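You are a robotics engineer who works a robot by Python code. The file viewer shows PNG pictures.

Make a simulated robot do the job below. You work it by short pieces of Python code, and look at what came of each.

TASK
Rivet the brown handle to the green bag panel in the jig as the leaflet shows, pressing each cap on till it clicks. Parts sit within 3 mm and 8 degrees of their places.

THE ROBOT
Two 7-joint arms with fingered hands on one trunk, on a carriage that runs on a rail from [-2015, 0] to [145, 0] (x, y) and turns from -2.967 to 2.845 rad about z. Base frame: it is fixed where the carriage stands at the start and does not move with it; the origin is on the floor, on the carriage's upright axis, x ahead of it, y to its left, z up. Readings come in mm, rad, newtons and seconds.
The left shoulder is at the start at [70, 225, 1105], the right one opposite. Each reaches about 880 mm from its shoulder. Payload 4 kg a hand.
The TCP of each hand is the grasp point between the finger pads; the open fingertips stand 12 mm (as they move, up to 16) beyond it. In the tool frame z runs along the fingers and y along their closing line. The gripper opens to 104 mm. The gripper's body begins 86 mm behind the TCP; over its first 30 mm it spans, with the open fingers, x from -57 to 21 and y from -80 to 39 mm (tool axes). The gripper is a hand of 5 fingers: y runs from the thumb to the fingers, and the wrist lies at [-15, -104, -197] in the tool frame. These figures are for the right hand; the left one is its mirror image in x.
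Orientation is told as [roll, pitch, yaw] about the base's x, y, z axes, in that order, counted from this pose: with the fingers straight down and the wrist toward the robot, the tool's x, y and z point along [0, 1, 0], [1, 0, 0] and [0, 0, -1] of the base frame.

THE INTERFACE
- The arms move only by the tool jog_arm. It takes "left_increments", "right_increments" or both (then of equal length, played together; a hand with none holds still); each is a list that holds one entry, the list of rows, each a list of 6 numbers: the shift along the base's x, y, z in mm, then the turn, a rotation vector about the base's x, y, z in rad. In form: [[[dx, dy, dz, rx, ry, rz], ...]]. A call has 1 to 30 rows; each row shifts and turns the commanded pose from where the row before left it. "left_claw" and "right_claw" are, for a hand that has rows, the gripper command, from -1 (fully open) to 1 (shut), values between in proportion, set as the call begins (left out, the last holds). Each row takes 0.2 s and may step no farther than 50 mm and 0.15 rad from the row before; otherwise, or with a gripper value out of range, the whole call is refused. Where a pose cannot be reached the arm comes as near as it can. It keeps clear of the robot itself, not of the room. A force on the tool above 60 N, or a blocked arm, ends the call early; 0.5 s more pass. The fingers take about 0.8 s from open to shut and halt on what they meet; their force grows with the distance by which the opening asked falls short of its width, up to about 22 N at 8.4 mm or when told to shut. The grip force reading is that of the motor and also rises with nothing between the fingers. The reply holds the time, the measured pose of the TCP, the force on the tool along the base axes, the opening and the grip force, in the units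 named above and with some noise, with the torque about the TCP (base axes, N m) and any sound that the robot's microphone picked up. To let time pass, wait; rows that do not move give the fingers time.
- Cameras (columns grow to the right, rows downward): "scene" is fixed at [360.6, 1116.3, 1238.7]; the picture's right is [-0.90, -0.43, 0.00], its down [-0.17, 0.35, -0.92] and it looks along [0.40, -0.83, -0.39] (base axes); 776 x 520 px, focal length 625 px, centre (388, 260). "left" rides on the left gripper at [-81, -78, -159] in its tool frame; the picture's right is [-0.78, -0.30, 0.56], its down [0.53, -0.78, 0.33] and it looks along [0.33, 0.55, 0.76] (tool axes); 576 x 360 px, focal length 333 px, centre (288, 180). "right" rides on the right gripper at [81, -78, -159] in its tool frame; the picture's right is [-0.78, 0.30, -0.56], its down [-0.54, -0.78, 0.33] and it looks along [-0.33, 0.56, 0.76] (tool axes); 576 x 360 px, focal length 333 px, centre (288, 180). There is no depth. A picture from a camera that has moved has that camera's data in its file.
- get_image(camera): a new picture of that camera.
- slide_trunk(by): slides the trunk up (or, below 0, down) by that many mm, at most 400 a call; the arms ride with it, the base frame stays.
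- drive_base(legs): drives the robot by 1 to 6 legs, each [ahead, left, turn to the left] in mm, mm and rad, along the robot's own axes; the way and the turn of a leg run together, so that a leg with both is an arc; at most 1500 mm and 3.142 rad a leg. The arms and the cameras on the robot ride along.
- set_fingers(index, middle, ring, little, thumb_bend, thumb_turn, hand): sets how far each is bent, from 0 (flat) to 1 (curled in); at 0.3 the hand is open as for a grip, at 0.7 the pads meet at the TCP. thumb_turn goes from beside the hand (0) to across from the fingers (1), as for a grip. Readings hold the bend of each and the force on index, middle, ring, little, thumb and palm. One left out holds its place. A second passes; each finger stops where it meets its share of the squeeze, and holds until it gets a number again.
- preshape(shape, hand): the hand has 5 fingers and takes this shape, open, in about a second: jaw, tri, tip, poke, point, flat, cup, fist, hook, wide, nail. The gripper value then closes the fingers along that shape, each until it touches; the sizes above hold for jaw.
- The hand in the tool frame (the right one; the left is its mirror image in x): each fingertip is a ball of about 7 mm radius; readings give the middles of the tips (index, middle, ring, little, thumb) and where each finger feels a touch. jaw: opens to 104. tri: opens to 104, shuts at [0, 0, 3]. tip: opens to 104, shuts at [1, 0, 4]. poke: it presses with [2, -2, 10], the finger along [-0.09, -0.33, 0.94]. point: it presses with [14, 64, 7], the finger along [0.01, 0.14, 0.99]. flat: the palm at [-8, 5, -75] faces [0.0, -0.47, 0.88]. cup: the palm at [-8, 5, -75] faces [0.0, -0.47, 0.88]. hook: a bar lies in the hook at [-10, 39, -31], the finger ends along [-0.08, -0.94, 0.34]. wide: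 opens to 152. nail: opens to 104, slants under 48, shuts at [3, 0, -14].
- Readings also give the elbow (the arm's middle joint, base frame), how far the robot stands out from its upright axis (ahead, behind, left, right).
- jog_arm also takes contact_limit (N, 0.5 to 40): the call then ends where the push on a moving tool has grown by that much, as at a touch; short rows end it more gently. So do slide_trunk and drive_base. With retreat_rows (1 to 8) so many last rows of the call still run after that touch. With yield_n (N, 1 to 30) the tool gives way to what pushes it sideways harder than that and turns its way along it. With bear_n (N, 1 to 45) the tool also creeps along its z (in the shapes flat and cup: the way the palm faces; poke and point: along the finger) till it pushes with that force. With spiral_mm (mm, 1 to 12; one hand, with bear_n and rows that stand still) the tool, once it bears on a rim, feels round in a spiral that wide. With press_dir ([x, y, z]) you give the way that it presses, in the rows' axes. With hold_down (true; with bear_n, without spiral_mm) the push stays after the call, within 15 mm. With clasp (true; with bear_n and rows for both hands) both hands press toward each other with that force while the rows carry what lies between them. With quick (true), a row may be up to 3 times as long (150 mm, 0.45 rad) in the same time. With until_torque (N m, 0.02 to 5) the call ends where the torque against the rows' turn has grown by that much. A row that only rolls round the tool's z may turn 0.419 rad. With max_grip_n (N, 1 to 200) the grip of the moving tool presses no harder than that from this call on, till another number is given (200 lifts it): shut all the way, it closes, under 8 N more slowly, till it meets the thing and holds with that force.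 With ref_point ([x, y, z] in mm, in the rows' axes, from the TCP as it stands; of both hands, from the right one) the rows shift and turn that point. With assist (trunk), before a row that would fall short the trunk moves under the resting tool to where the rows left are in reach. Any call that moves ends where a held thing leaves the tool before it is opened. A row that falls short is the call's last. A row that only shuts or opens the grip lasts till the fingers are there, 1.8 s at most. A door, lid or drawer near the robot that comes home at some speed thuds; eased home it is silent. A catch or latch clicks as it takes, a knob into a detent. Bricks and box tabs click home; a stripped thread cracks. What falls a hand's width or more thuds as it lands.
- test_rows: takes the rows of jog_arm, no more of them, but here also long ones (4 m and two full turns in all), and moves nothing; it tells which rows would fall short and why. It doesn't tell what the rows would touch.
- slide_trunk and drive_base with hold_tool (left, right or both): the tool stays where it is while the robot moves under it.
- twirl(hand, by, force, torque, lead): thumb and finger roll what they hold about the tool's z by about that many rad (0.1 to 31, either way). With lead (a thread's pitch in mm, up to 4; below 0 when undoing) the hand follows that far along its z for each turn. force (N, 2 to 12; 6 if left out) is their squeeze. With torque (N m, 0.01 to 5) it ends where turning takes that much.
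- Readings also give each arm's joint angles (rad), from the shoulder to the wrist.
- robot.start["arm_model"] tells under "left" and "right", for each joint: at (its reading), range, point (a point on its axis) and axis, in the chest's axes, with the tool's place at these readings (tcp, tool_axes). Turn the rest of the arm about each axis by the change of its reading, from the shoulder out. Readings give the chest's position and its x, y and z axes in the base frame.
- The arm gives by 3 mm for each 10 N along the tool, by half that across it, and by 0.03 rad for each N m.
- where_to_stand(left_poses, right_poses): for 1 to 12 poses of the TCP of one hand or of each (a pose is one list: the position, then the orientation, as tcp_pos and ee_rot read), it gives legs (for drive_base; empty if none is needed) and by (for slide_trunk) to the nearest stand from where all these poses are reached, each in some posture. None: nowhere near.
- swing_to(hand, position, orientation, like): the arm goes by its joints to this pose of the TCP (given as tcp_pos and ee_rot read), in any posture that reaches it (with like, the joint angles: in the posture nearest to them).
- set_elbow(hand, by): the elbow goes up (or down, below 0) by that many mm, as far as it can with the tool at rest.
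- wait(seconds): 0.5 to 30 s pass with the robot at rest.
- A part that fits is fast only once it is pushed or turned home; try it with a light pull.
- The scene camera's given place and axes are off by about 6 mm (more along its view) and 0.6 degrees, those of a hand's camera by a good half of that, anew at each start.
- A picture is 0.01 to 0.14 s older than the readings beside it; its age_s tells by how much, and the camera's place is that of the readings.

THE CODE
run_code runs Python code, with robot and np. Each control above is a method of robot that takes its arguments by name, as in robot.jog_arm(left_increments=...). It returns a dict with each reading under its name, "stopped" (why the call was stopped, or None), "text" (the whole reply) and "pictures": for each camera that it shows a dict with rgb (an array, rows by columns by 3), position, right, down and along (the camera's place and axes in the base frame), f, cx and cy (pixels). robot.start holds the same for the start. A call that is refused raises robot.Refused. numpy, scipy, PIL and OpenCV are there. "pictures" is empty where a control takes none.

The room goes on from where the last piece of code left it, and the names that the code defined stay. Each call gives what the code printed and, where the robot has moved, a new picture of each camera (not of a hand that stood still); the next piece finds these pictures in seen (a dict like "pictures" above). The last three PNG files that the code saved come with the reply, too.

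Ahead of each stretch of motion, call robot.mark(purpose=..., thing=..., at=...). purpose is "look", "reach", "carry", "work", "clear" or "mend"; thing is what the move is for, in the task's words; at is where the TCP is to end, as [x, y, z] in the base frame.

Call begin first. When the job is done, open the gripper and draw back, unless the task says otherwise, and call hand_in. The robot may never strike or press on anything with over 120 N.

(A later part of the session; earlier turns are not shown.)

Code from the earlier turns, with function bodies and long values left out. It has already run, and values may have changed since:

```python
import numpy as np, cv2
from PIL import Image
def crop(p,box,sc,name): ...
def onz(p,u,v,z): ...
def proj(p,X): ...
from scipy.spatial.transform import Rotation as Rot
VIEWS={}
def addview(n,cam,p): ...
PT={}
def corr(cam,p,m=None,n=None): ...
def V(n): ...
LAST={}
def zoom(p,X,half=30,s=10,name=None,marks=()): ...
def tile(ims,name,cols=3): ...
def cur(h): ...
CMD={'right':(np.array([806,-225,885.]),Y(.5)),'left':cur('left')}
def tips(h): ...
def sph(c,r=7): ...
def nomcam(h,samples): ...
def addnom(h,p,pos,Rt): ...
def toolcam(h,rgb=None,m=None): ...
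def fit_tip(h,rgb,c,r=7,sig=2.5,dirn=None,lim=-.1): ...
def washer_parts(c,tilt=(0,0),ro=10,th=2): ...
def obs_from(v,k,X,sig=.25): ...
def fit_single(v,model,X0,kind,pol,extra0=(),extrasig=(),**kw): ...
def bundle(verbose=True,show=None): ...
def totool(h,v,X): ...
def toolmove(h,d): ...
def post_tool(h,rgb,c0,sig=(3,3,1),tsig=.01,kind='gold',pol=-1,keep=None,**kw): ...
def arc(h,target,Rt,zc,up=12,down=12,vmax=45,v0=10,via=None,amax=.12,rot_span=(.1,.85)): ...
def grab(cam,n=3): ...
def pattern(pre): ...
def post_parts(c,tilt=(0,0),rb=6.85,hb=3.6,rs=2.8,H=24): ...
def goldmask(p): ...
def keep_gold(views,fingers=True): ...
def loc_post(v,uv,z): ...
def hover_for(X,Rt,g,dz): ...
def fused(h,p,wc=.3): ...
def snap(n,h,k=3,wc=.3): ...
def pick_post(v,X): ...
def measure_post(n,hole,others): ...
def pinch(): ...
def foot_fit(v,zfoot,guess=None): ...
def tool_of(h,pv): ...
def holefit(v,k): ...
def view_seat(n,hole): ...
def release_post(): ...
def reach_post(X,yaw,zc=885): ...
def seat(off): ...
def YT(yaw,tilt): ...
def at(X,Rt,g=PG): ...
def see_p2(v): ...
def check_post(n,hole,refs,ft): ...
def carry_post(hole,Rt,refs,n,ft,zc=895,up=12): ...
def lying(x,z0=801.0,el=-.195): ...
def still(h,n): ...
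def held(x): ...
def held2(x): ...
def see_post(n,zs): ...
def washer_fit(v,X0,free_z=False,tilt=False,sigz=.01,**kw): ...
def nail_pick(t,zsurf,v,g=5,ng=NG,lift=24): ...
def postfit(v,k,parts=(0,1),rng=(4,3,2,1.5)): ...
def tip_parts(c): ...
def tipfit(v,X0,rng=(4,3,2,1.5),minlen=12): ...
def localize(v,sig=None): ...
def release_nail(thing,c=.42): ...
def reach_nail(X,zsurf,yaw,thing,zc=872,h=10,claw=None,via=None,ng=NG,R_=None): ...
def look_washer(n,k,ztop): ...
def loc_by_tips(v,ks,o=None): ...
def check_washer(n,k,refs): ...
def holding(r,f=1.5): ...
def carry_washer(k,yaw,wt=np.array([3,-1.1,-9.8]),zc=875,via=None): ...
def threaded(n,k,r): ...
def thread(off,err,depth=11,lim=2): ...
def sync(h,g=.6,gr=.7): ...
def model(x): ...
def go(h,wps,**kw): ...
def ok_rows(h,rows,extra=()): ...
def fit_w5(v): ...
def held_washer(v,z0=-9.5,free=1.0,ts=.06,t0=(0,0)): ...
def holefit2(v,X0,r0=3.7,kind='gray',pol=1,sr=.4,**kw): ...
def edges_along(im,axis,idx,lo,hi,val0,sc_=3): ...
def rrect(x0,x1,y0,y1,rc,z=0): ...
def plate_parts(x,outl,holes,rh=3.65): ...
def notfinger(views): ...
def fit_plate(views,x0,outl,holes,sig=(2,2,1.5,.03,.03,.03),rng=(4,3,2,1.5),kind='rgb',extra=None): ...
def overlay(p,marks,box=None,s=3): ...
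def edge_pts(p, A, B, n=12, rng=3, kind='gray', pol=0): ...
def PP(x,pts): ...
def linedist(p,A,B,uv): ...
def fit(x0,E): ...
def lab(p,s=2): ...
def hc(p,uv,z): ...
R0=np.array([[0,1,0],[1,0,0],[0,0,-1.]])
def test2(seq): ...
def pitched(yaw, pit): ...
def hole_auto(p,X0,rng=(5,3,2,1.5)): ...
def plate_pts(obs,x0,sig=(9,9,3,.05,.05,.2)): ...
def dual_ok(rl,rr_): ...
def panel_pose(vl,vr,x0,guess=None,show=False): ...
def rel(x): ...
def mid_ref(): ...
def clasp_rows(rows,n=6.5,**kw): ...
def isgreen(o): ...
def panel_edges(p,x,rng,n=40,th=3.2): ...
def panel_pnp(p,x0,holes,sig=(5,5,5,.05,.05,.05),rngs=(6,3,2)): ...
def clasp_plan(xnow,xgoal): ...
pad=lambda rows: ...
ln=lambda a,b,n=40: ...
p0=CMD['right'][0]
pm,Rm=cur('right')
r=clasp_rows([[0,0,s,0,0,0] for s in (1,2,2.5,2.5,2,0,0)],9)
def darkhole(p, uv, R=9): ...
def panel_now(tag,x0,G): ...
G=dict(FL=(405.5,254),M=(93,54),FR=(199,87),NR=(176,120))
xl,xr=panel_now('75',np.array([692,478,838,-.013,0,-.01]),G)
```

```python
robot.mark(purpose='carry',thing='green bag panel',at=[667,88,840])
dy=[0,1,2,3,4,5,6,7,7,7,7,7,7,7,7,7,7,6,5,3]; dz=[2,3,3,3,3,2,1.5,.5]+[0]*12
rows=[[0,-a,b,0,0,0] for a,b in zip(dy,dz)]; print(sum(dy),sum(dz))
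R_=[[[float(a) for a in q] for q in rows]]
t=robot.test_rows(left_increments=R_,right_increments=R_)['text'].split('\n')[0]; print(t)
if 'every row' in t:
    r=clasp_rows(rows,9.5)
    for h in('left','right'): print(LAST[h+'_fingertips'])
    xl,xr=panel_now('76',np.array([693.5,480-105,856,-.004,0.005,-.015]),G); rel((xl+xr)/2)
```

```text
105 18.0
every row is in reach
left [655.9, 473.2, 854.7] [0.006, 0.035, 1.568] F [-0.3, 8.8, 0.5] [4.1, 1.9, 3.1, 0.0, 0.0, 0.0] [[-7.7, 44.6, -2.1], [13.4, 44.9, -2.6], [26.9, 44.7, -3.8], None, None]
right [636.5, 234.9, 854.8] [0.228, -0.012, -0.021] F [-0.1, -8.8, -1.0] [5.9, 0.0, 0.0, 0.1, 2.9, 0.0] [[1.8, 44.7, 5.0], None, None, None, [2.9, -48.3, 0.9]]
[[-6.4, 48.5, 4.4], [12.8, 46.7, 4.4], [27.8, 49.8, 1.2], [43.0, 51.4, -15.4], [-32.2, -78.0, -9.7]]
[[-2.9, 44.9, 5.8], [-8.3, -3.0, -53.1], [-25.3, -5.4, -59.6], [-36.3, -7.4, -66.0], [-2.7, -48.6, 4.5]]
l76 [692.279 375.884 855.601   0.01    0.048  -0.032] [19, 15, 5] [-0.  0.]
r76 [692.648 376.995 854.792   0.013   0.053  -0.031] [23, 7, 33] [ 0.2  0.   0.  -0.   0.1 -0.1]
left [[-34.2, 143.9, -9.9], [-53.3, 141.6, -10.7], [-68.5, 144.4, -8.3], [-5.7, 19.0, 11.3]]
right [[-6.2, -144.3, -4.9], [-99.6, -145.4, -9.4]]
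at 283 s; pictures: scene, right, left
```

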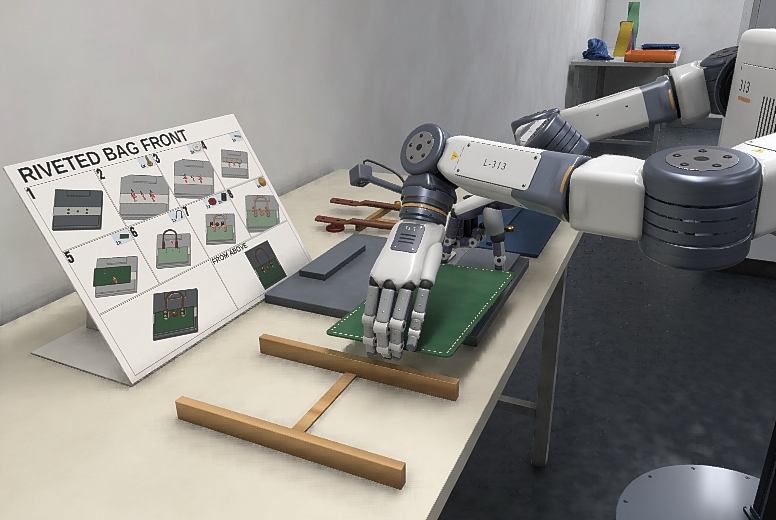

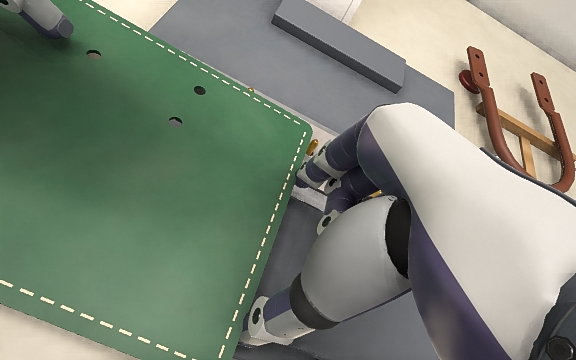

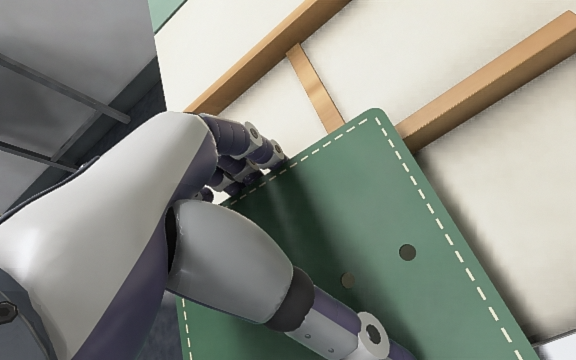

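```python
xn=(xl+xr)/2
ref,ref1,dR=clasp_plan(xn,np.array([724.0,229.8,852.0,0,-.01,-.001])); D=ref1-ref; rv=Rot.from_matrix(dR).as_rotvec(); print(D.round(1),rv.round(3))
w=np.array([2,4,6]+[7.5]*16+[6,5,4,2.5,1]); s=np.r_[0,np.cumsum(w)]/w.sum()
sm=lambda u:np.clip(u,0,1)**2*(3-2*np.clip(u,0,1))
Pq=np.stack([D[0]*sm((s-.42)/.6)/sm(.58/.6),D[1]*s,D[2]*np.minimum(1,.35*sm(s/.5)+.65*sm((s-.7)/.3))],1); ur=sm(s/.8)
rows=[list(np.r_[Pq[i+1]-Pq[i],rv*(ur[i+1]-ur[i])]) for i in range(len(w))]; print(np.abs(rows).max(0).round(3))
R_=[[[float(a) for a in q] for q in rows+[[0,0,-18,0,0,0]]]]
t=robot.test_rows(left_increments=R_,right_increments=R_,ref_point=mid_ref())['text'].split('\n')[0]; print(t)
if 'every row' in t:
    r=clasp_rows(rows,9.5)
    for h in('left','right'): print(LAST[h+'_fingertips'])
    xl,xr=panel_now('77',np.array([724,229.8,852,0,0.0,0]),G); rel((xl+xr)/2)
    tile([zoom(V('l77'),G['FL'],16,10),zoom(V('l77'),(348,281),16,10)]+[zoom(V('r77'),G[k],16,10) for k in('M','FR','NR')],'a.png',3)
```

```text
[  31.6 -148.2   -6.3] [-0.012 -0.06   0.031]
[3.931 7.387 1.014 0.001 0.006 0.003]
every row is in reach
left [685.5, 324.6, 848.6] [-0.054, 0.043, 1.597] F [-0.7, 8.9, 0.1] [6.7, 0.0, 2.8, 0.1, 0.0, 0.0] [[-9.5, 44.7, -5.1], None, [24.0, 45.7, -7.6], None, None]
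right [673.1, 86.9, 851.4] [0.216, -0.07, 0.01] F [0.8, -9.2, -1.2] [7.1, 0.0, 0.1, 0.0, 2.2, 0.0] [[1.6, 45.3, 5.0], None, None, None, [4.5, -47.6, -2.0]]
[[-10.0, 49.1, 4.2], [10.5, 46.6, 4.0], [24.0, 47.7, 0.7], [43.0, 51.4, -15.4], [-32.2, -78.0, -9.7]]
[[-2.9, 44.9, 5.8], [-7.7, -2.6, -56.0], [-25.5, -6.1, -63.1], [-37.3, -5.4, -67.9], [-3.0, -48.7, 3.8]]
l77 [723.491 229.085 854.484  -0.003   0.012   0.002] [19, 14, 5] [ 0. -0.]
r77 [723.5   230.848 852.916   0.008   0.021   0.009] [23, 7, 37] [ 0.1 -0.   0.  -0.2  0.1  0. ]
left [[-28.1, 143.9, -11.7], [-48.5, 140.9, -12.8], [-62.3, 141.9, -10.5], [-4.4, 18.1, 9.5]]
right [[-5.8, -144.2, -5.1], [-99.2, -145.2, -11.3]]
at 288 s; pictures: scene, right, left, a.png
```

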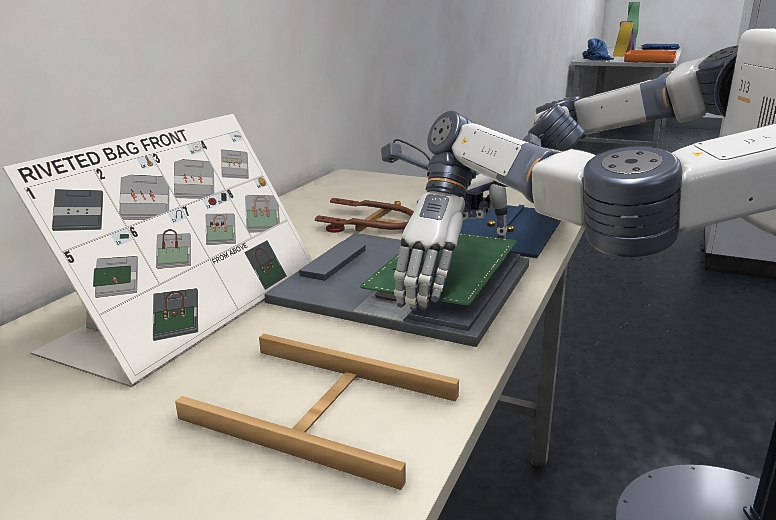

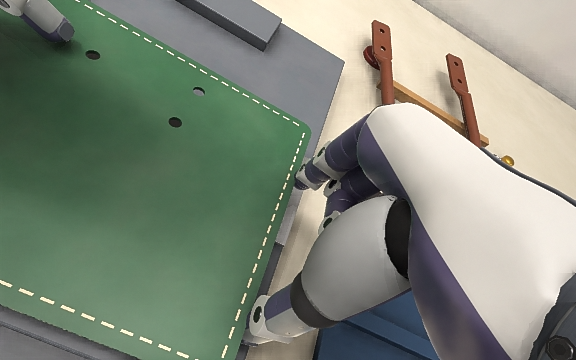

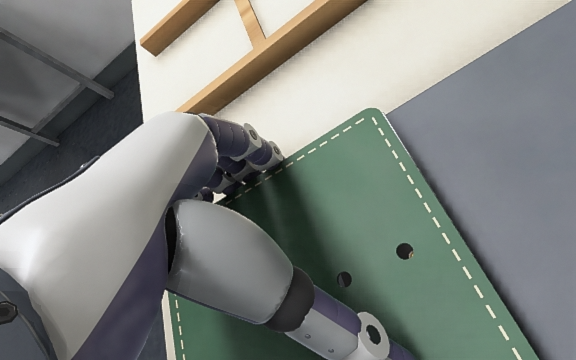

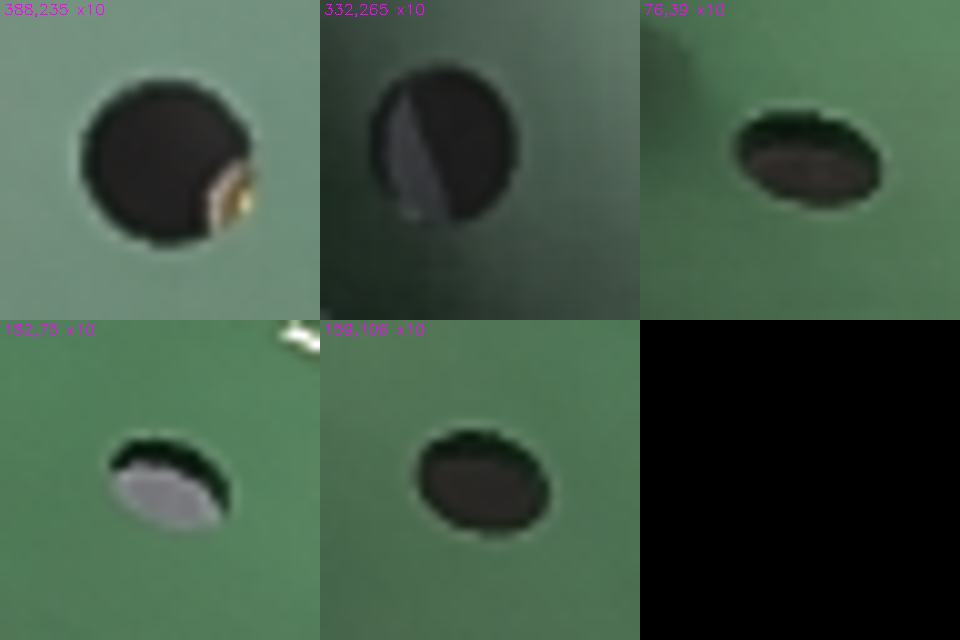

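```python
pl,pr=V('l77'),V('r77')
print('FL tip predicted',proj(pl,PT['uFL']).round(1), 'observed->',onz(pl,412.6,255.0,842.2).round(1),PT['uFL'].round(1))
ks=['bNR','bFR','jFR','bNL','hdL1','hdL2','hdR1','hdR2']
tile([zoom(pr,PT[k],12,10,marks=[PT[k]]) for k in ks],'a.png',4)
tile([zoom(V('l73'),PT['u'+k],12,10,marks=[PT['u'+k]]) for k in('FL','NL')]+[zoom(V('r73'),PT['u'+k],12,10,marks=[PT['u'+k]]) for k in('FL','M','FR','NR')]+[zoom(pl,PT['uFL'],12,10,marks=[PT['uFL']]),zoom(pl,PT['stFL'],12,10,marks=[PT['stFL']])],'b.png',4)
```

```text
FL tip predicted [411.  252.8] observed-> [740.4 288.7 842.2] [740.2 289.9 842.3]
at 288 s; pictures: a.png, b.png
```

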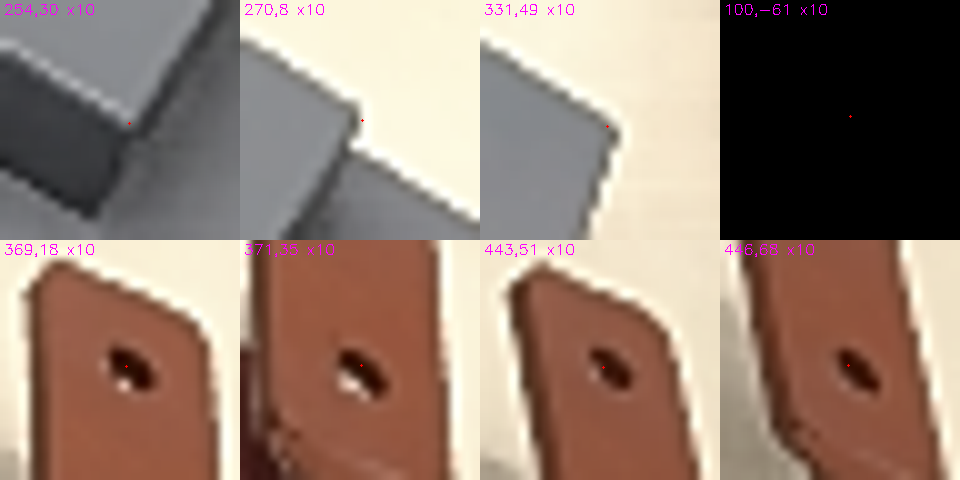

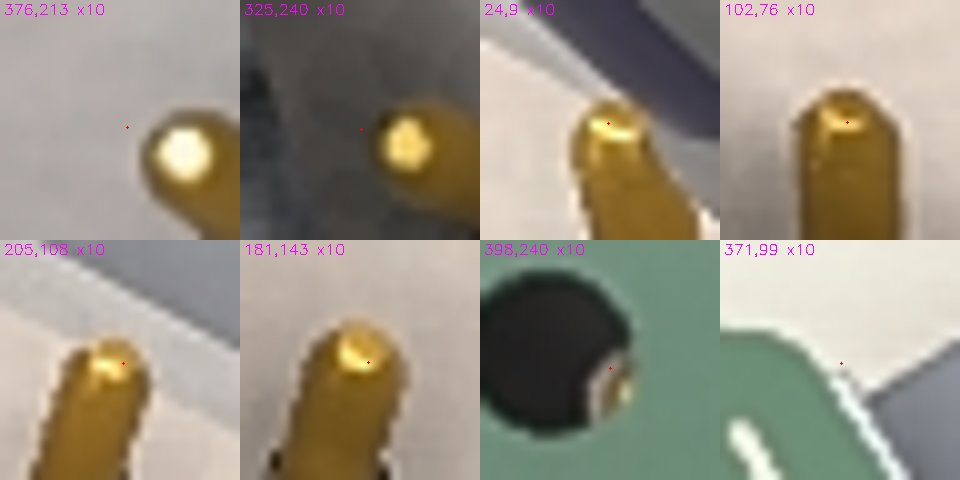

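```python
xn=np.array([723.15,230.9,853.5,.003,.017,.008])
def clasp_to(xn,xg,w,n=8,**kw):
    ref,ref1,dR=clasp_plan(xn,np.array(xg,float)); D=ref1-ref; rv=Rot.from_matrix(dR).as_rotvec(); print('move',D.round(1),rv.round(3))
    return clasp_rows([list(np.r_[D*a,rv*a]) for a in w],n,**kw)
r=clasp_to(xn,[724.0,229.8,848.2,0,.03,-.001],[.3,.4,.3,0],8)
xl,xr=panel_now('78',np.array([724,229.8,848,0,0.03,0]),G); rel((xl+xr)/2)
tile([zoom(V('l78'),G['FL'],16,10,marks=[PT['uFL']]),zoom(V('l78'),(346,280),16,10,marks=[PT['uNL']])]+[zoom(V('r78'),G[k],16,10,marks=[PT['u'+k]]) for k in('M','FR','NR')],'a.png',3)
```

```text
move [ 0.8 -0.7 -4.6] [-0.003  0.013 -0.009]
left [685.7, 326.0, 844.0] [-0.046, 0.045, 1.597] F [-0.4, 7.6, -0.7] [6.9, 0.0, 1.3, 0.0, 0.0, 0.1] [[-8.4, 43.8, -4.8], None, [25.0, 44.9, -8.4], None, None]
right [671.2, 86.2, 846.0] [0.215, -0.062, 0.004] F [0.1, -8.3, -1.1] [5.6, 0.0, 0.0, 0.0, 2.3, 0.0] [[1.7, 44.3, 6.4], None, None, None, [4.2, -46.4, -2.5]]
l78 [724.461 229.235 848.473   0.007   0.033  -0.004] [16, 14, 5] [ 0. -0.]
r78 [723.999 229.861 847.711   0.01    0.036  -0.003] [23, 7, 36] [ 0.1  0.   0.1 -0.1  0.1 -0.1]
left [[-31.2, 143.6, -12.6], [-49.6, 143.5, -13.7], [-64.7, 143.3, -9.5], [-5.2, 20.0, 10.2]]
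right [[-8.8, -144.9, -4.8], [-97.8, -146.1, -12.9]]
at 289 s; pictures: scene, right, left, a.png
```

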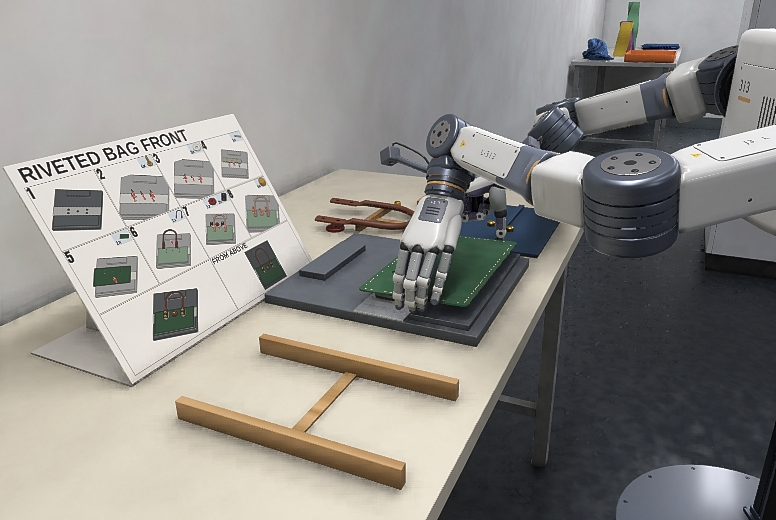

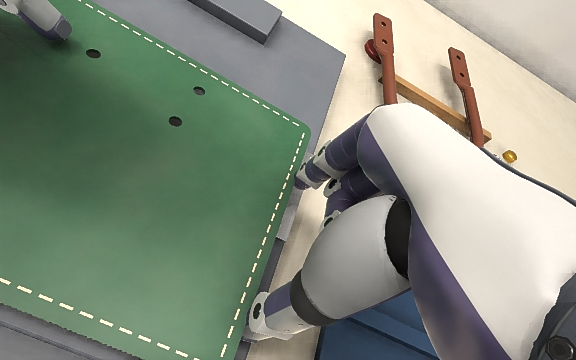

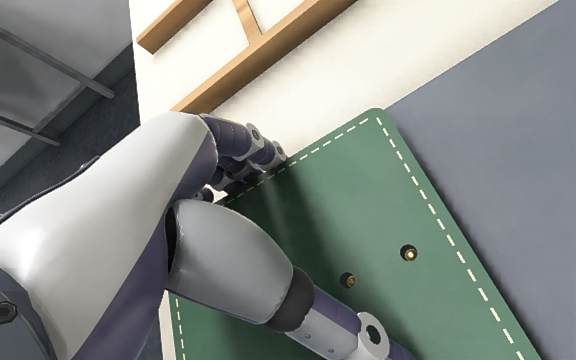

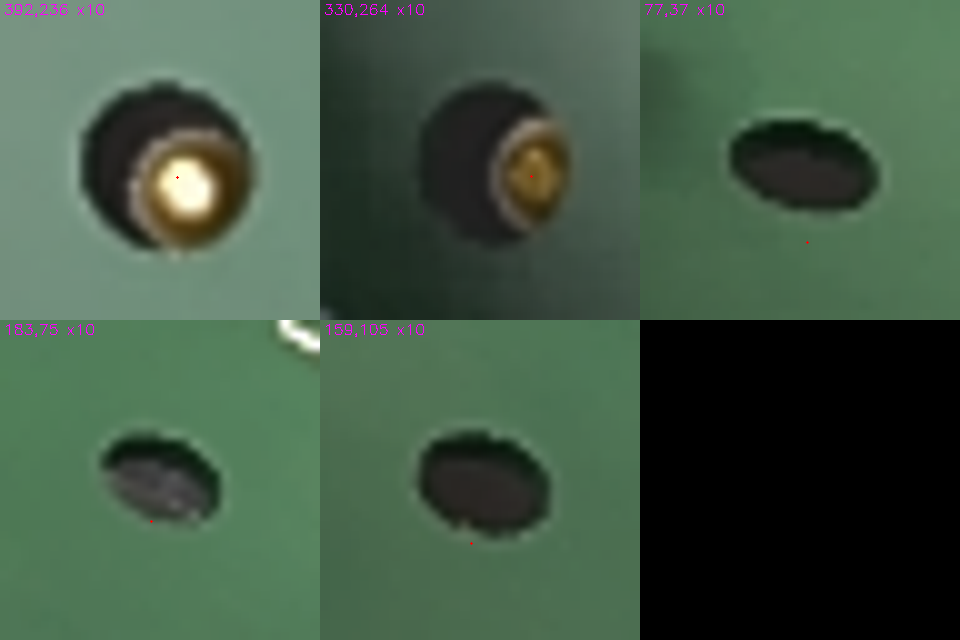

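```python
xn=np.array([724.2,229.7,848.1,.008,.034,-.003])
r=clasp_to(xn,[724.0,229.8,840.3,0.002,.065,-.001],[.2,.2,.2,.2,.2,0],7)
snap('l79','left'); snap('r79','right'); addview('s79','scene',grab('scene',3))
tile([zoom(V('l79'),G['FL'],16,10,marks=[PT['uFL']]),zoom(V('l79'),(346,280),16,10,marks=[PT['uNL']])]+[zoom(V('r79'),G[k],16,10,marks=[PT['u'+k]]) for k in('M','FR','NR')],'a.png',3)
```

```text
move [-0.3 -0.  -6.2] [-0.006  0.031  0.002]
left [687.0, 324.8, 841.8] [-0.016, 0.039, 1.592] F [1.3, 6.4, 8.9] [4.9, 8.1, 2.1, 0.7, 0.0, 0.0] [[-6.2, 44.4, -5.1], [12.7, 47.8, 12.5], [28.0, 44.7, -7.2], [41.8, 45.4, -11.2], None]
right [670.9, 85.7, 841.4] [0.21, -0.034, 0.008] F [1.0, -7.7, -1.5] [5.7, 0.0, 0.1, 0.0, 1.8, 0.0] [[2.1, 44.4, 5.5], None, None, None, [4.0, -47.4, -1.9]]
at 293 s; pictures: scene, right, left, a.png
```

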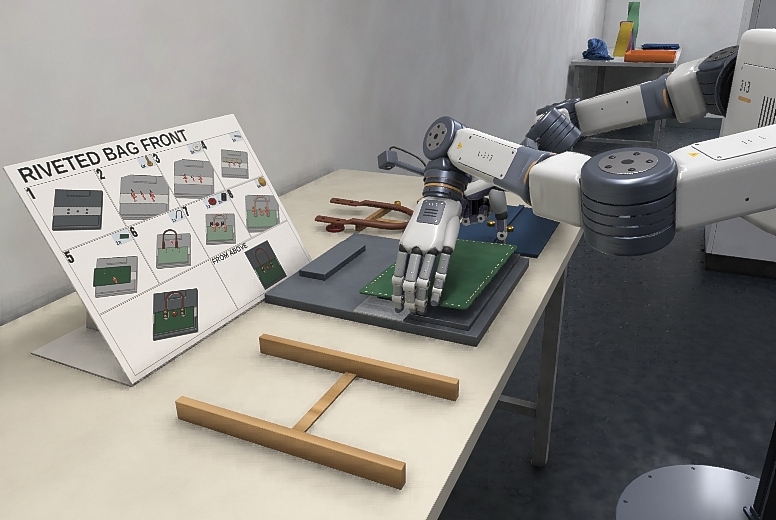

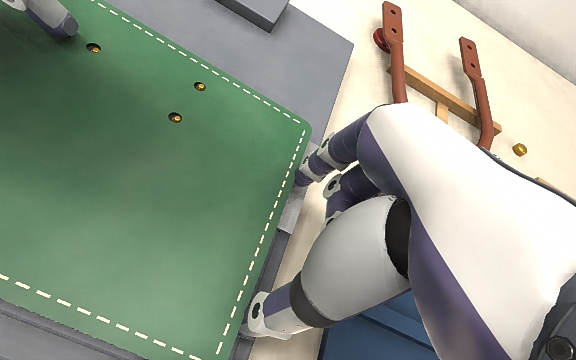

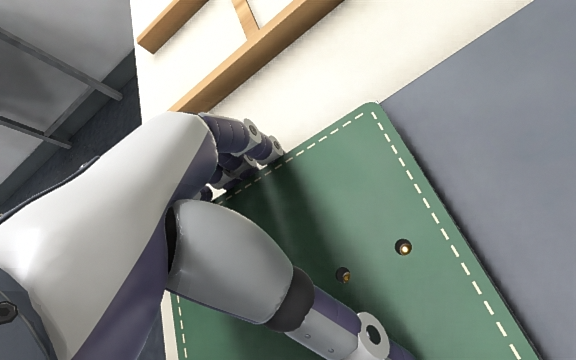

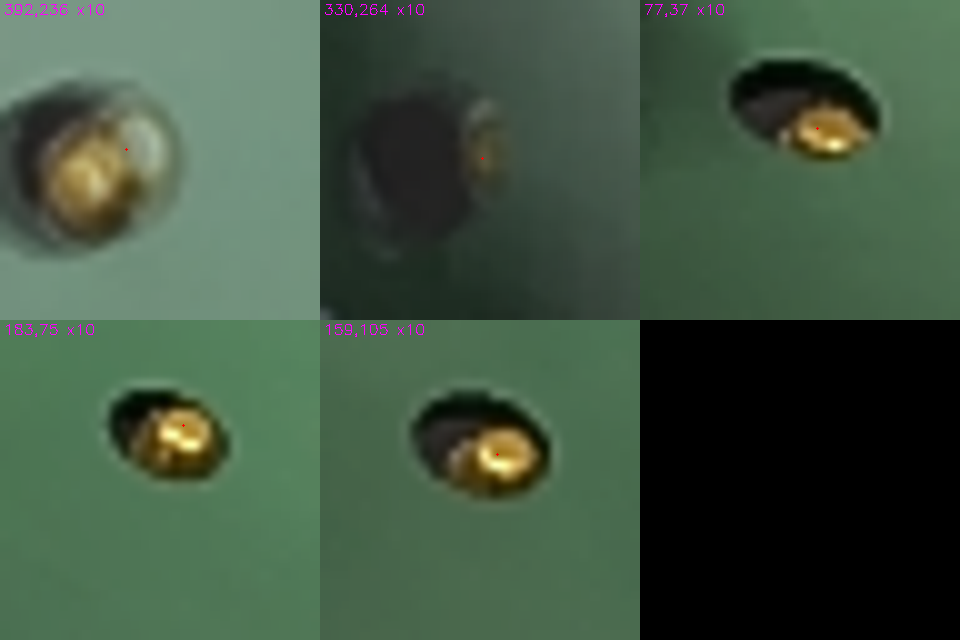

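```python
print([l for l in r['text'].split('\n') if not l.startswith(('left_','right_'))])
for h in('left','right'):
    for i in range(2):
        g=robot.get_image(camera=h); p=g['pictures'][h] if 'pictures' in g else g
        pm,Rm=tool_of(h,corr(h,p,None,None)); print(h,pm.round(1),Rot.from_matrix(Rm@R0.T).as_euler('xyz').round(3),p.get('age_s'))
print(g.keys() if isinstance(g,dict) else type(g))
pl=corr('left',grab('left',2),None,None); pr=corr('right',grab('right',2),None,None)
tile([zoom(pl,(400,250),20,8,marks=[PT['uFL']]),zoom(pl,(340,280),20,8,marks=[PT['uNL']])]+[zoom(pr,G[k],20,8,marks=[PT['u'+k]]) for k in('M','FR','NR')],'a.png',3)
Image.fromarray(pl['rgb']).resize((1152,720),Image.BICUBIC).save('b.png')
crop(grab('scene',2),(340,220,540,350),6,'c.png')
```

```text
['time_s: 291.0', "left joints allow a turn about the tool's z of: [3.665, -1.222]", "right joints allow a turn about the tool's z of: [1.396, -4.538]", 'trunk travel left (down, up): [-600.0, 340.0]', 'robot x, y, heading: [143.1, 4.9, 0.4]', 'stands out: [662.0, 2243.0, 1038.0, 511.0]', 'chest position: [145.6, -0.2, 1104.7]', 'chest axes: [[0.922, 0.3872, 0.0007], [-0.3872, 0.922, 0.0005], [-0.0005, -0.0007, 1.0]]']
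left [685.7 324.1 839.7] [-0.013  0.043  1.594] 0.131
left [685.7 324.1 839.7] [-0.013  0.043  1.594] 0.131
right [669.5  86.2 840.8] [ 0.211 -0.031  0.007] 0.118
right [669.5  86.2 840.8] [ 0.211 -0.031  0.007] 0.118
dict_keys(['stopped', 'text', 'taken', 'pictures'])
at 293 s; pictures: a.png, b.png, c.png
```

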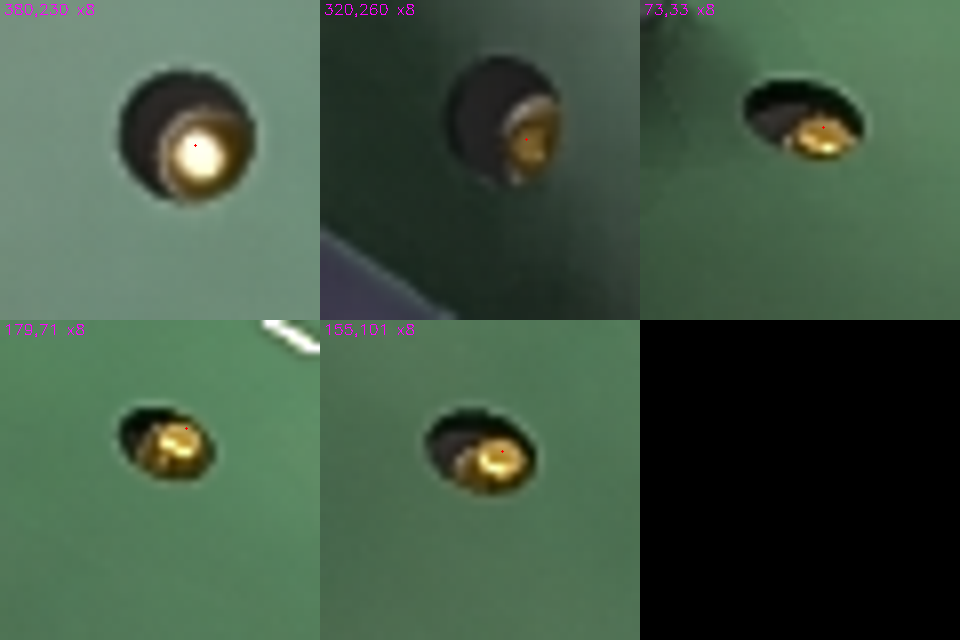

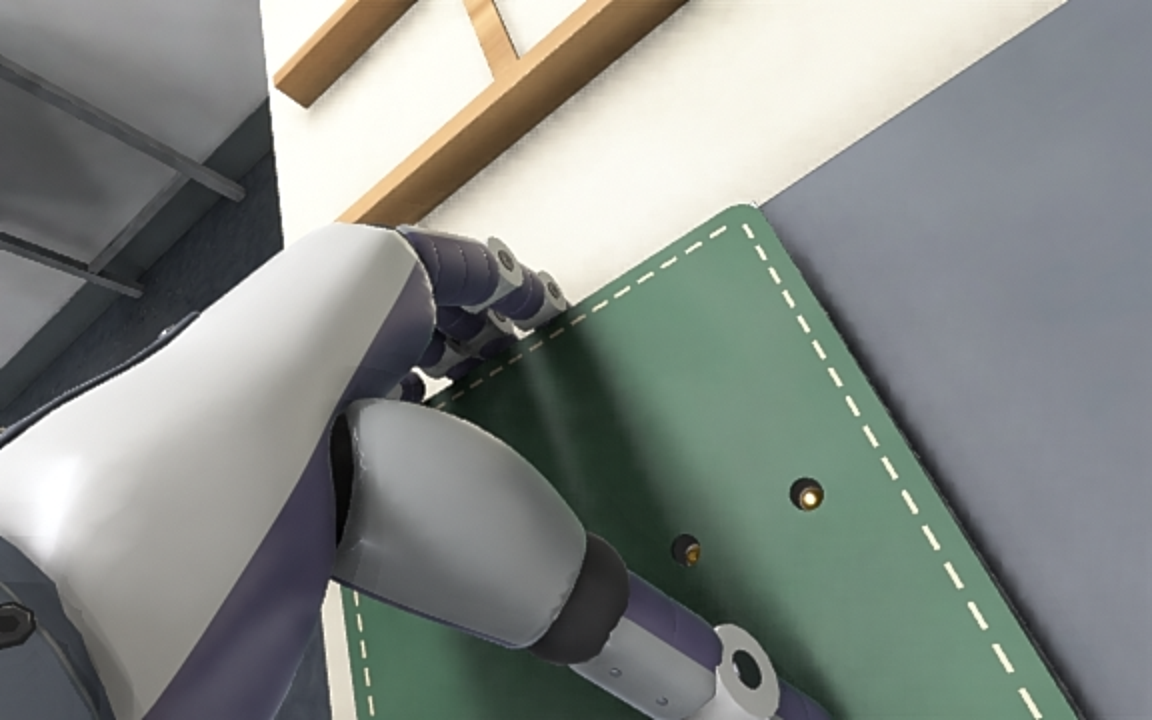

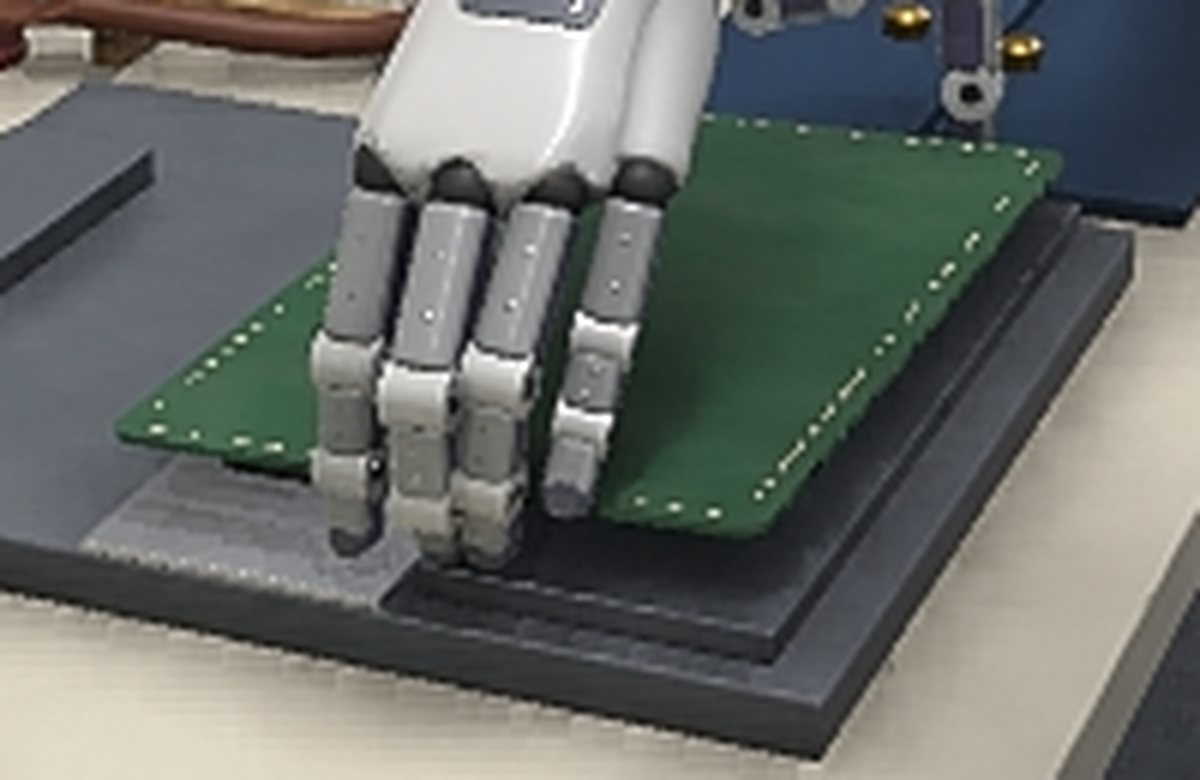

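```python
robot.mark(purpose='clear',thing='green bag panel',at=[670,70,860])
wl=[.6,.6,.7,.8,1,1.3,1.5,1.5,1.5]; wr=[.8,.8,.9,.9,1,1.2,1.5,1.5,1.5]
rl=([[0,a,.12,0,0,0] for a in wl],CMD['left']); rr_=([[0,-a,0,0,0,0] for a in wr],CMD['right'])
r=go('left',rl,other=(rr_,None),quiet=True)
for h in('left','right'): CMD[h]=cur(h); print(r[h+'_tcp_pos'],r[h+'_force'],r[h+'_finger forces'],r.get(h+'_touch'))
print([l for l in r['text'].split('\n') if not l.startswith(('left','right'))])
crop(grab('scene',2),(340,220,540,350),6,'c.png')
```

```text
[686.1, 328.7, 840.6] [-0.5, 0.4, -0.1] [0.0, 0.0, 0.0, 0.0, 0.0, 0.1] None
[670.8, 80.0, 841.8] [-1.0, -0.6, -0.3] [0.0, 0.0, 0.0, 0.0, 0.0, 0.0] None
['time_s: 295.1', 'trunk travel left (down, up): [-602.0, 338.0]', 'robot x, y, heading: [143.1, 4.9, 0.4]', 'stands out: [665.0, 2243.0, 1038.0, 518.0]', 'chest position: [144.7, -0.8, 1107.8]', 'chest axes: [[0.922, 0.3873, 0.0002], [-0.3873, 0.922, 0.0003], [-0.0001, -0.0004, 1.0]]', 'stopped in row 9 (right hand): the held thing left the tool; the commanded pose is now the measured one']
at 295 s; pictures: scene, right, left, c.png
```

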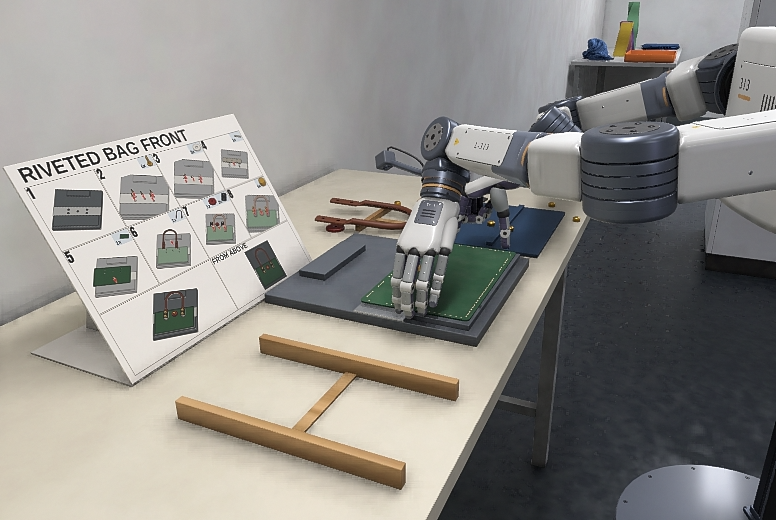

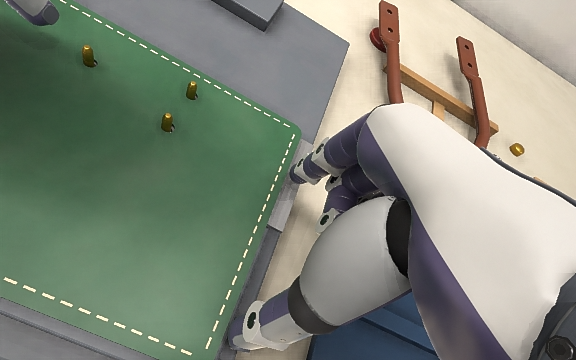

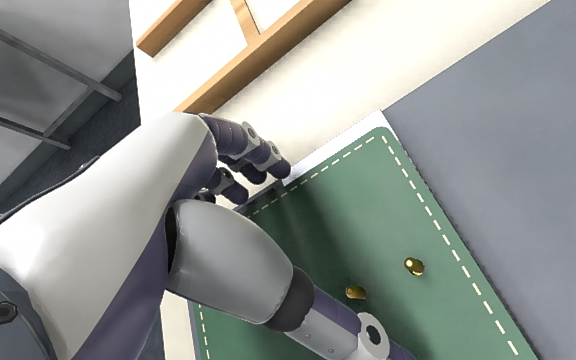

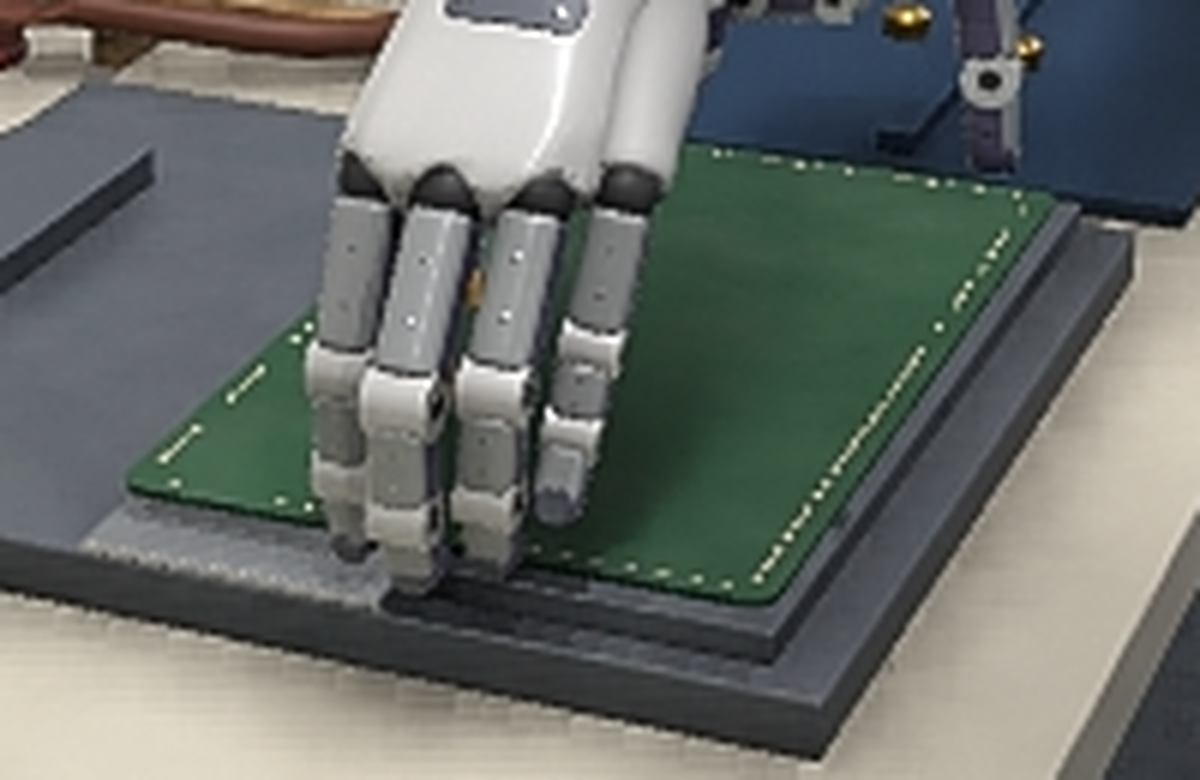

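```python
snap('r80','right'); snap('l80','left'); addview('s80','scene',grab('scene',4))
C=np.array([940,-25,818.]); L=[]
for v,(cam,p) in VIEWS.items():
    q=V(v); d=C-q['position']
    if d@q['along']>50:
        u=proj(q,C)
        if 20<u[0]<q['rgb'].shape[1]-20 and 10<u[1]<q['rgb'].shape[0]-20:
            B=q['rgb'].astype(int); m=(B[...,0]-B[...,1]>30)&(B[...,1]-B[...,2]<25)&(B[...,0]<200)
            L.append((int(m.sum()),v,u.round().tolist(),round(np.linalg.norm(d))))
L.sort(reverse=True); print(L[:14])
ims=[]
for _,v,u,d in L[:6]:
    im=zoom(V(v),u,105,3); cv2.putText(im,v,(5,40),0,.8,(255,0,0),2); ims.append(im)
tile(ims,'a.png',3)
crop(V('s80'),(300,180,450,250),8,'b.png')
```

```text
[(3217, 'r1', [219.0, 132.0], 521), (3102, 'r76', [516.0, 121.0], 529), (3015, 'r80', [427.0, 82.0], 427), (3003, 'r79', [430.0, 83.0], 430), (2623, 'r78', [422.0, 91.0], 433), (2617, 'r52', [446.0, 103.0], 394), (2424, 'r73', [440.0, 107.0], 429), (2373, 'r77', [419.0, 97.0], 436), (1964, 'r17', [450.0, 107.0], 457), (1907, 'r16', [449.0, 108.0], 453), (1106, 's8', [370.0, 217.0], 1341), (1105, 's52', [370.0, 217.0], 1341), (1100, 's55', [370.0, 217.0], 1341), (1095, 's27', [370.0, 217.0], 1341)]
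at 295 s; pictures: a.png, b.png
```

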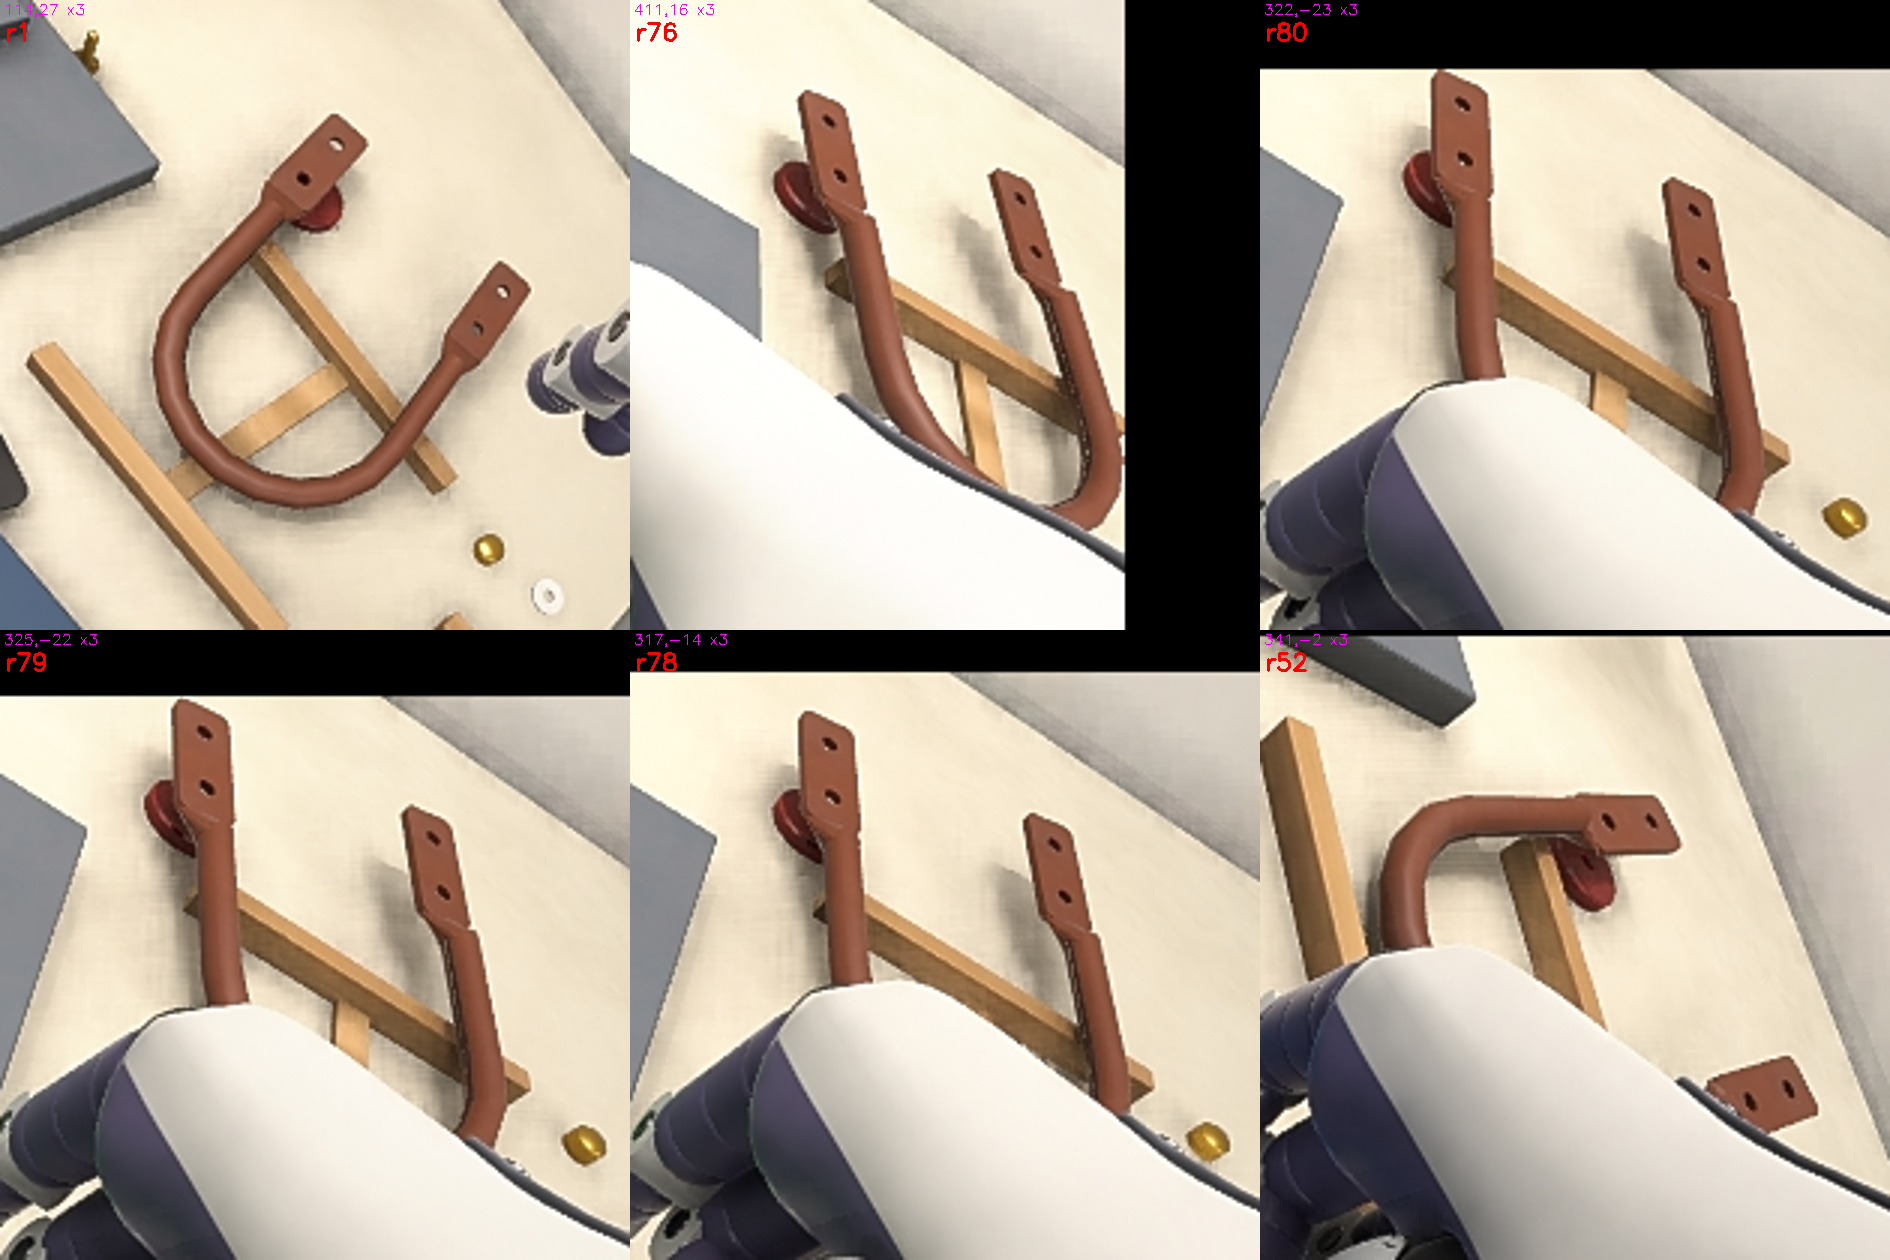

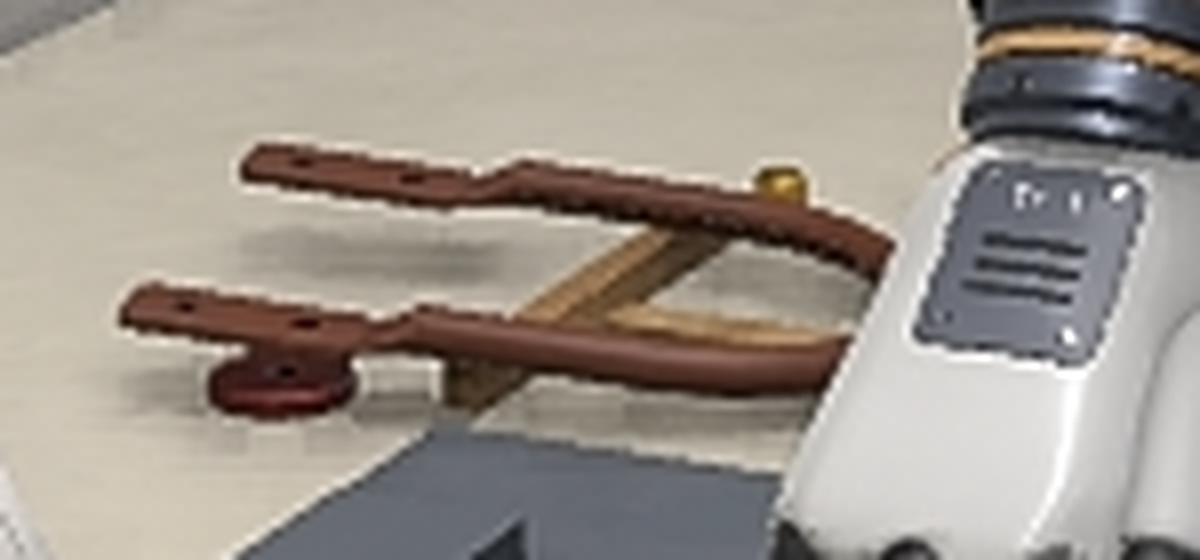

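```python
from skimage import measure as _m
```

```text
Traceback (most recent call last):
  File "code141", line 1, in <module>
    from skimage import measure as _m
ModuleNotFoundError: No module named 'skimage'
at 295 s; pictures: none, as the robot has not moved
```

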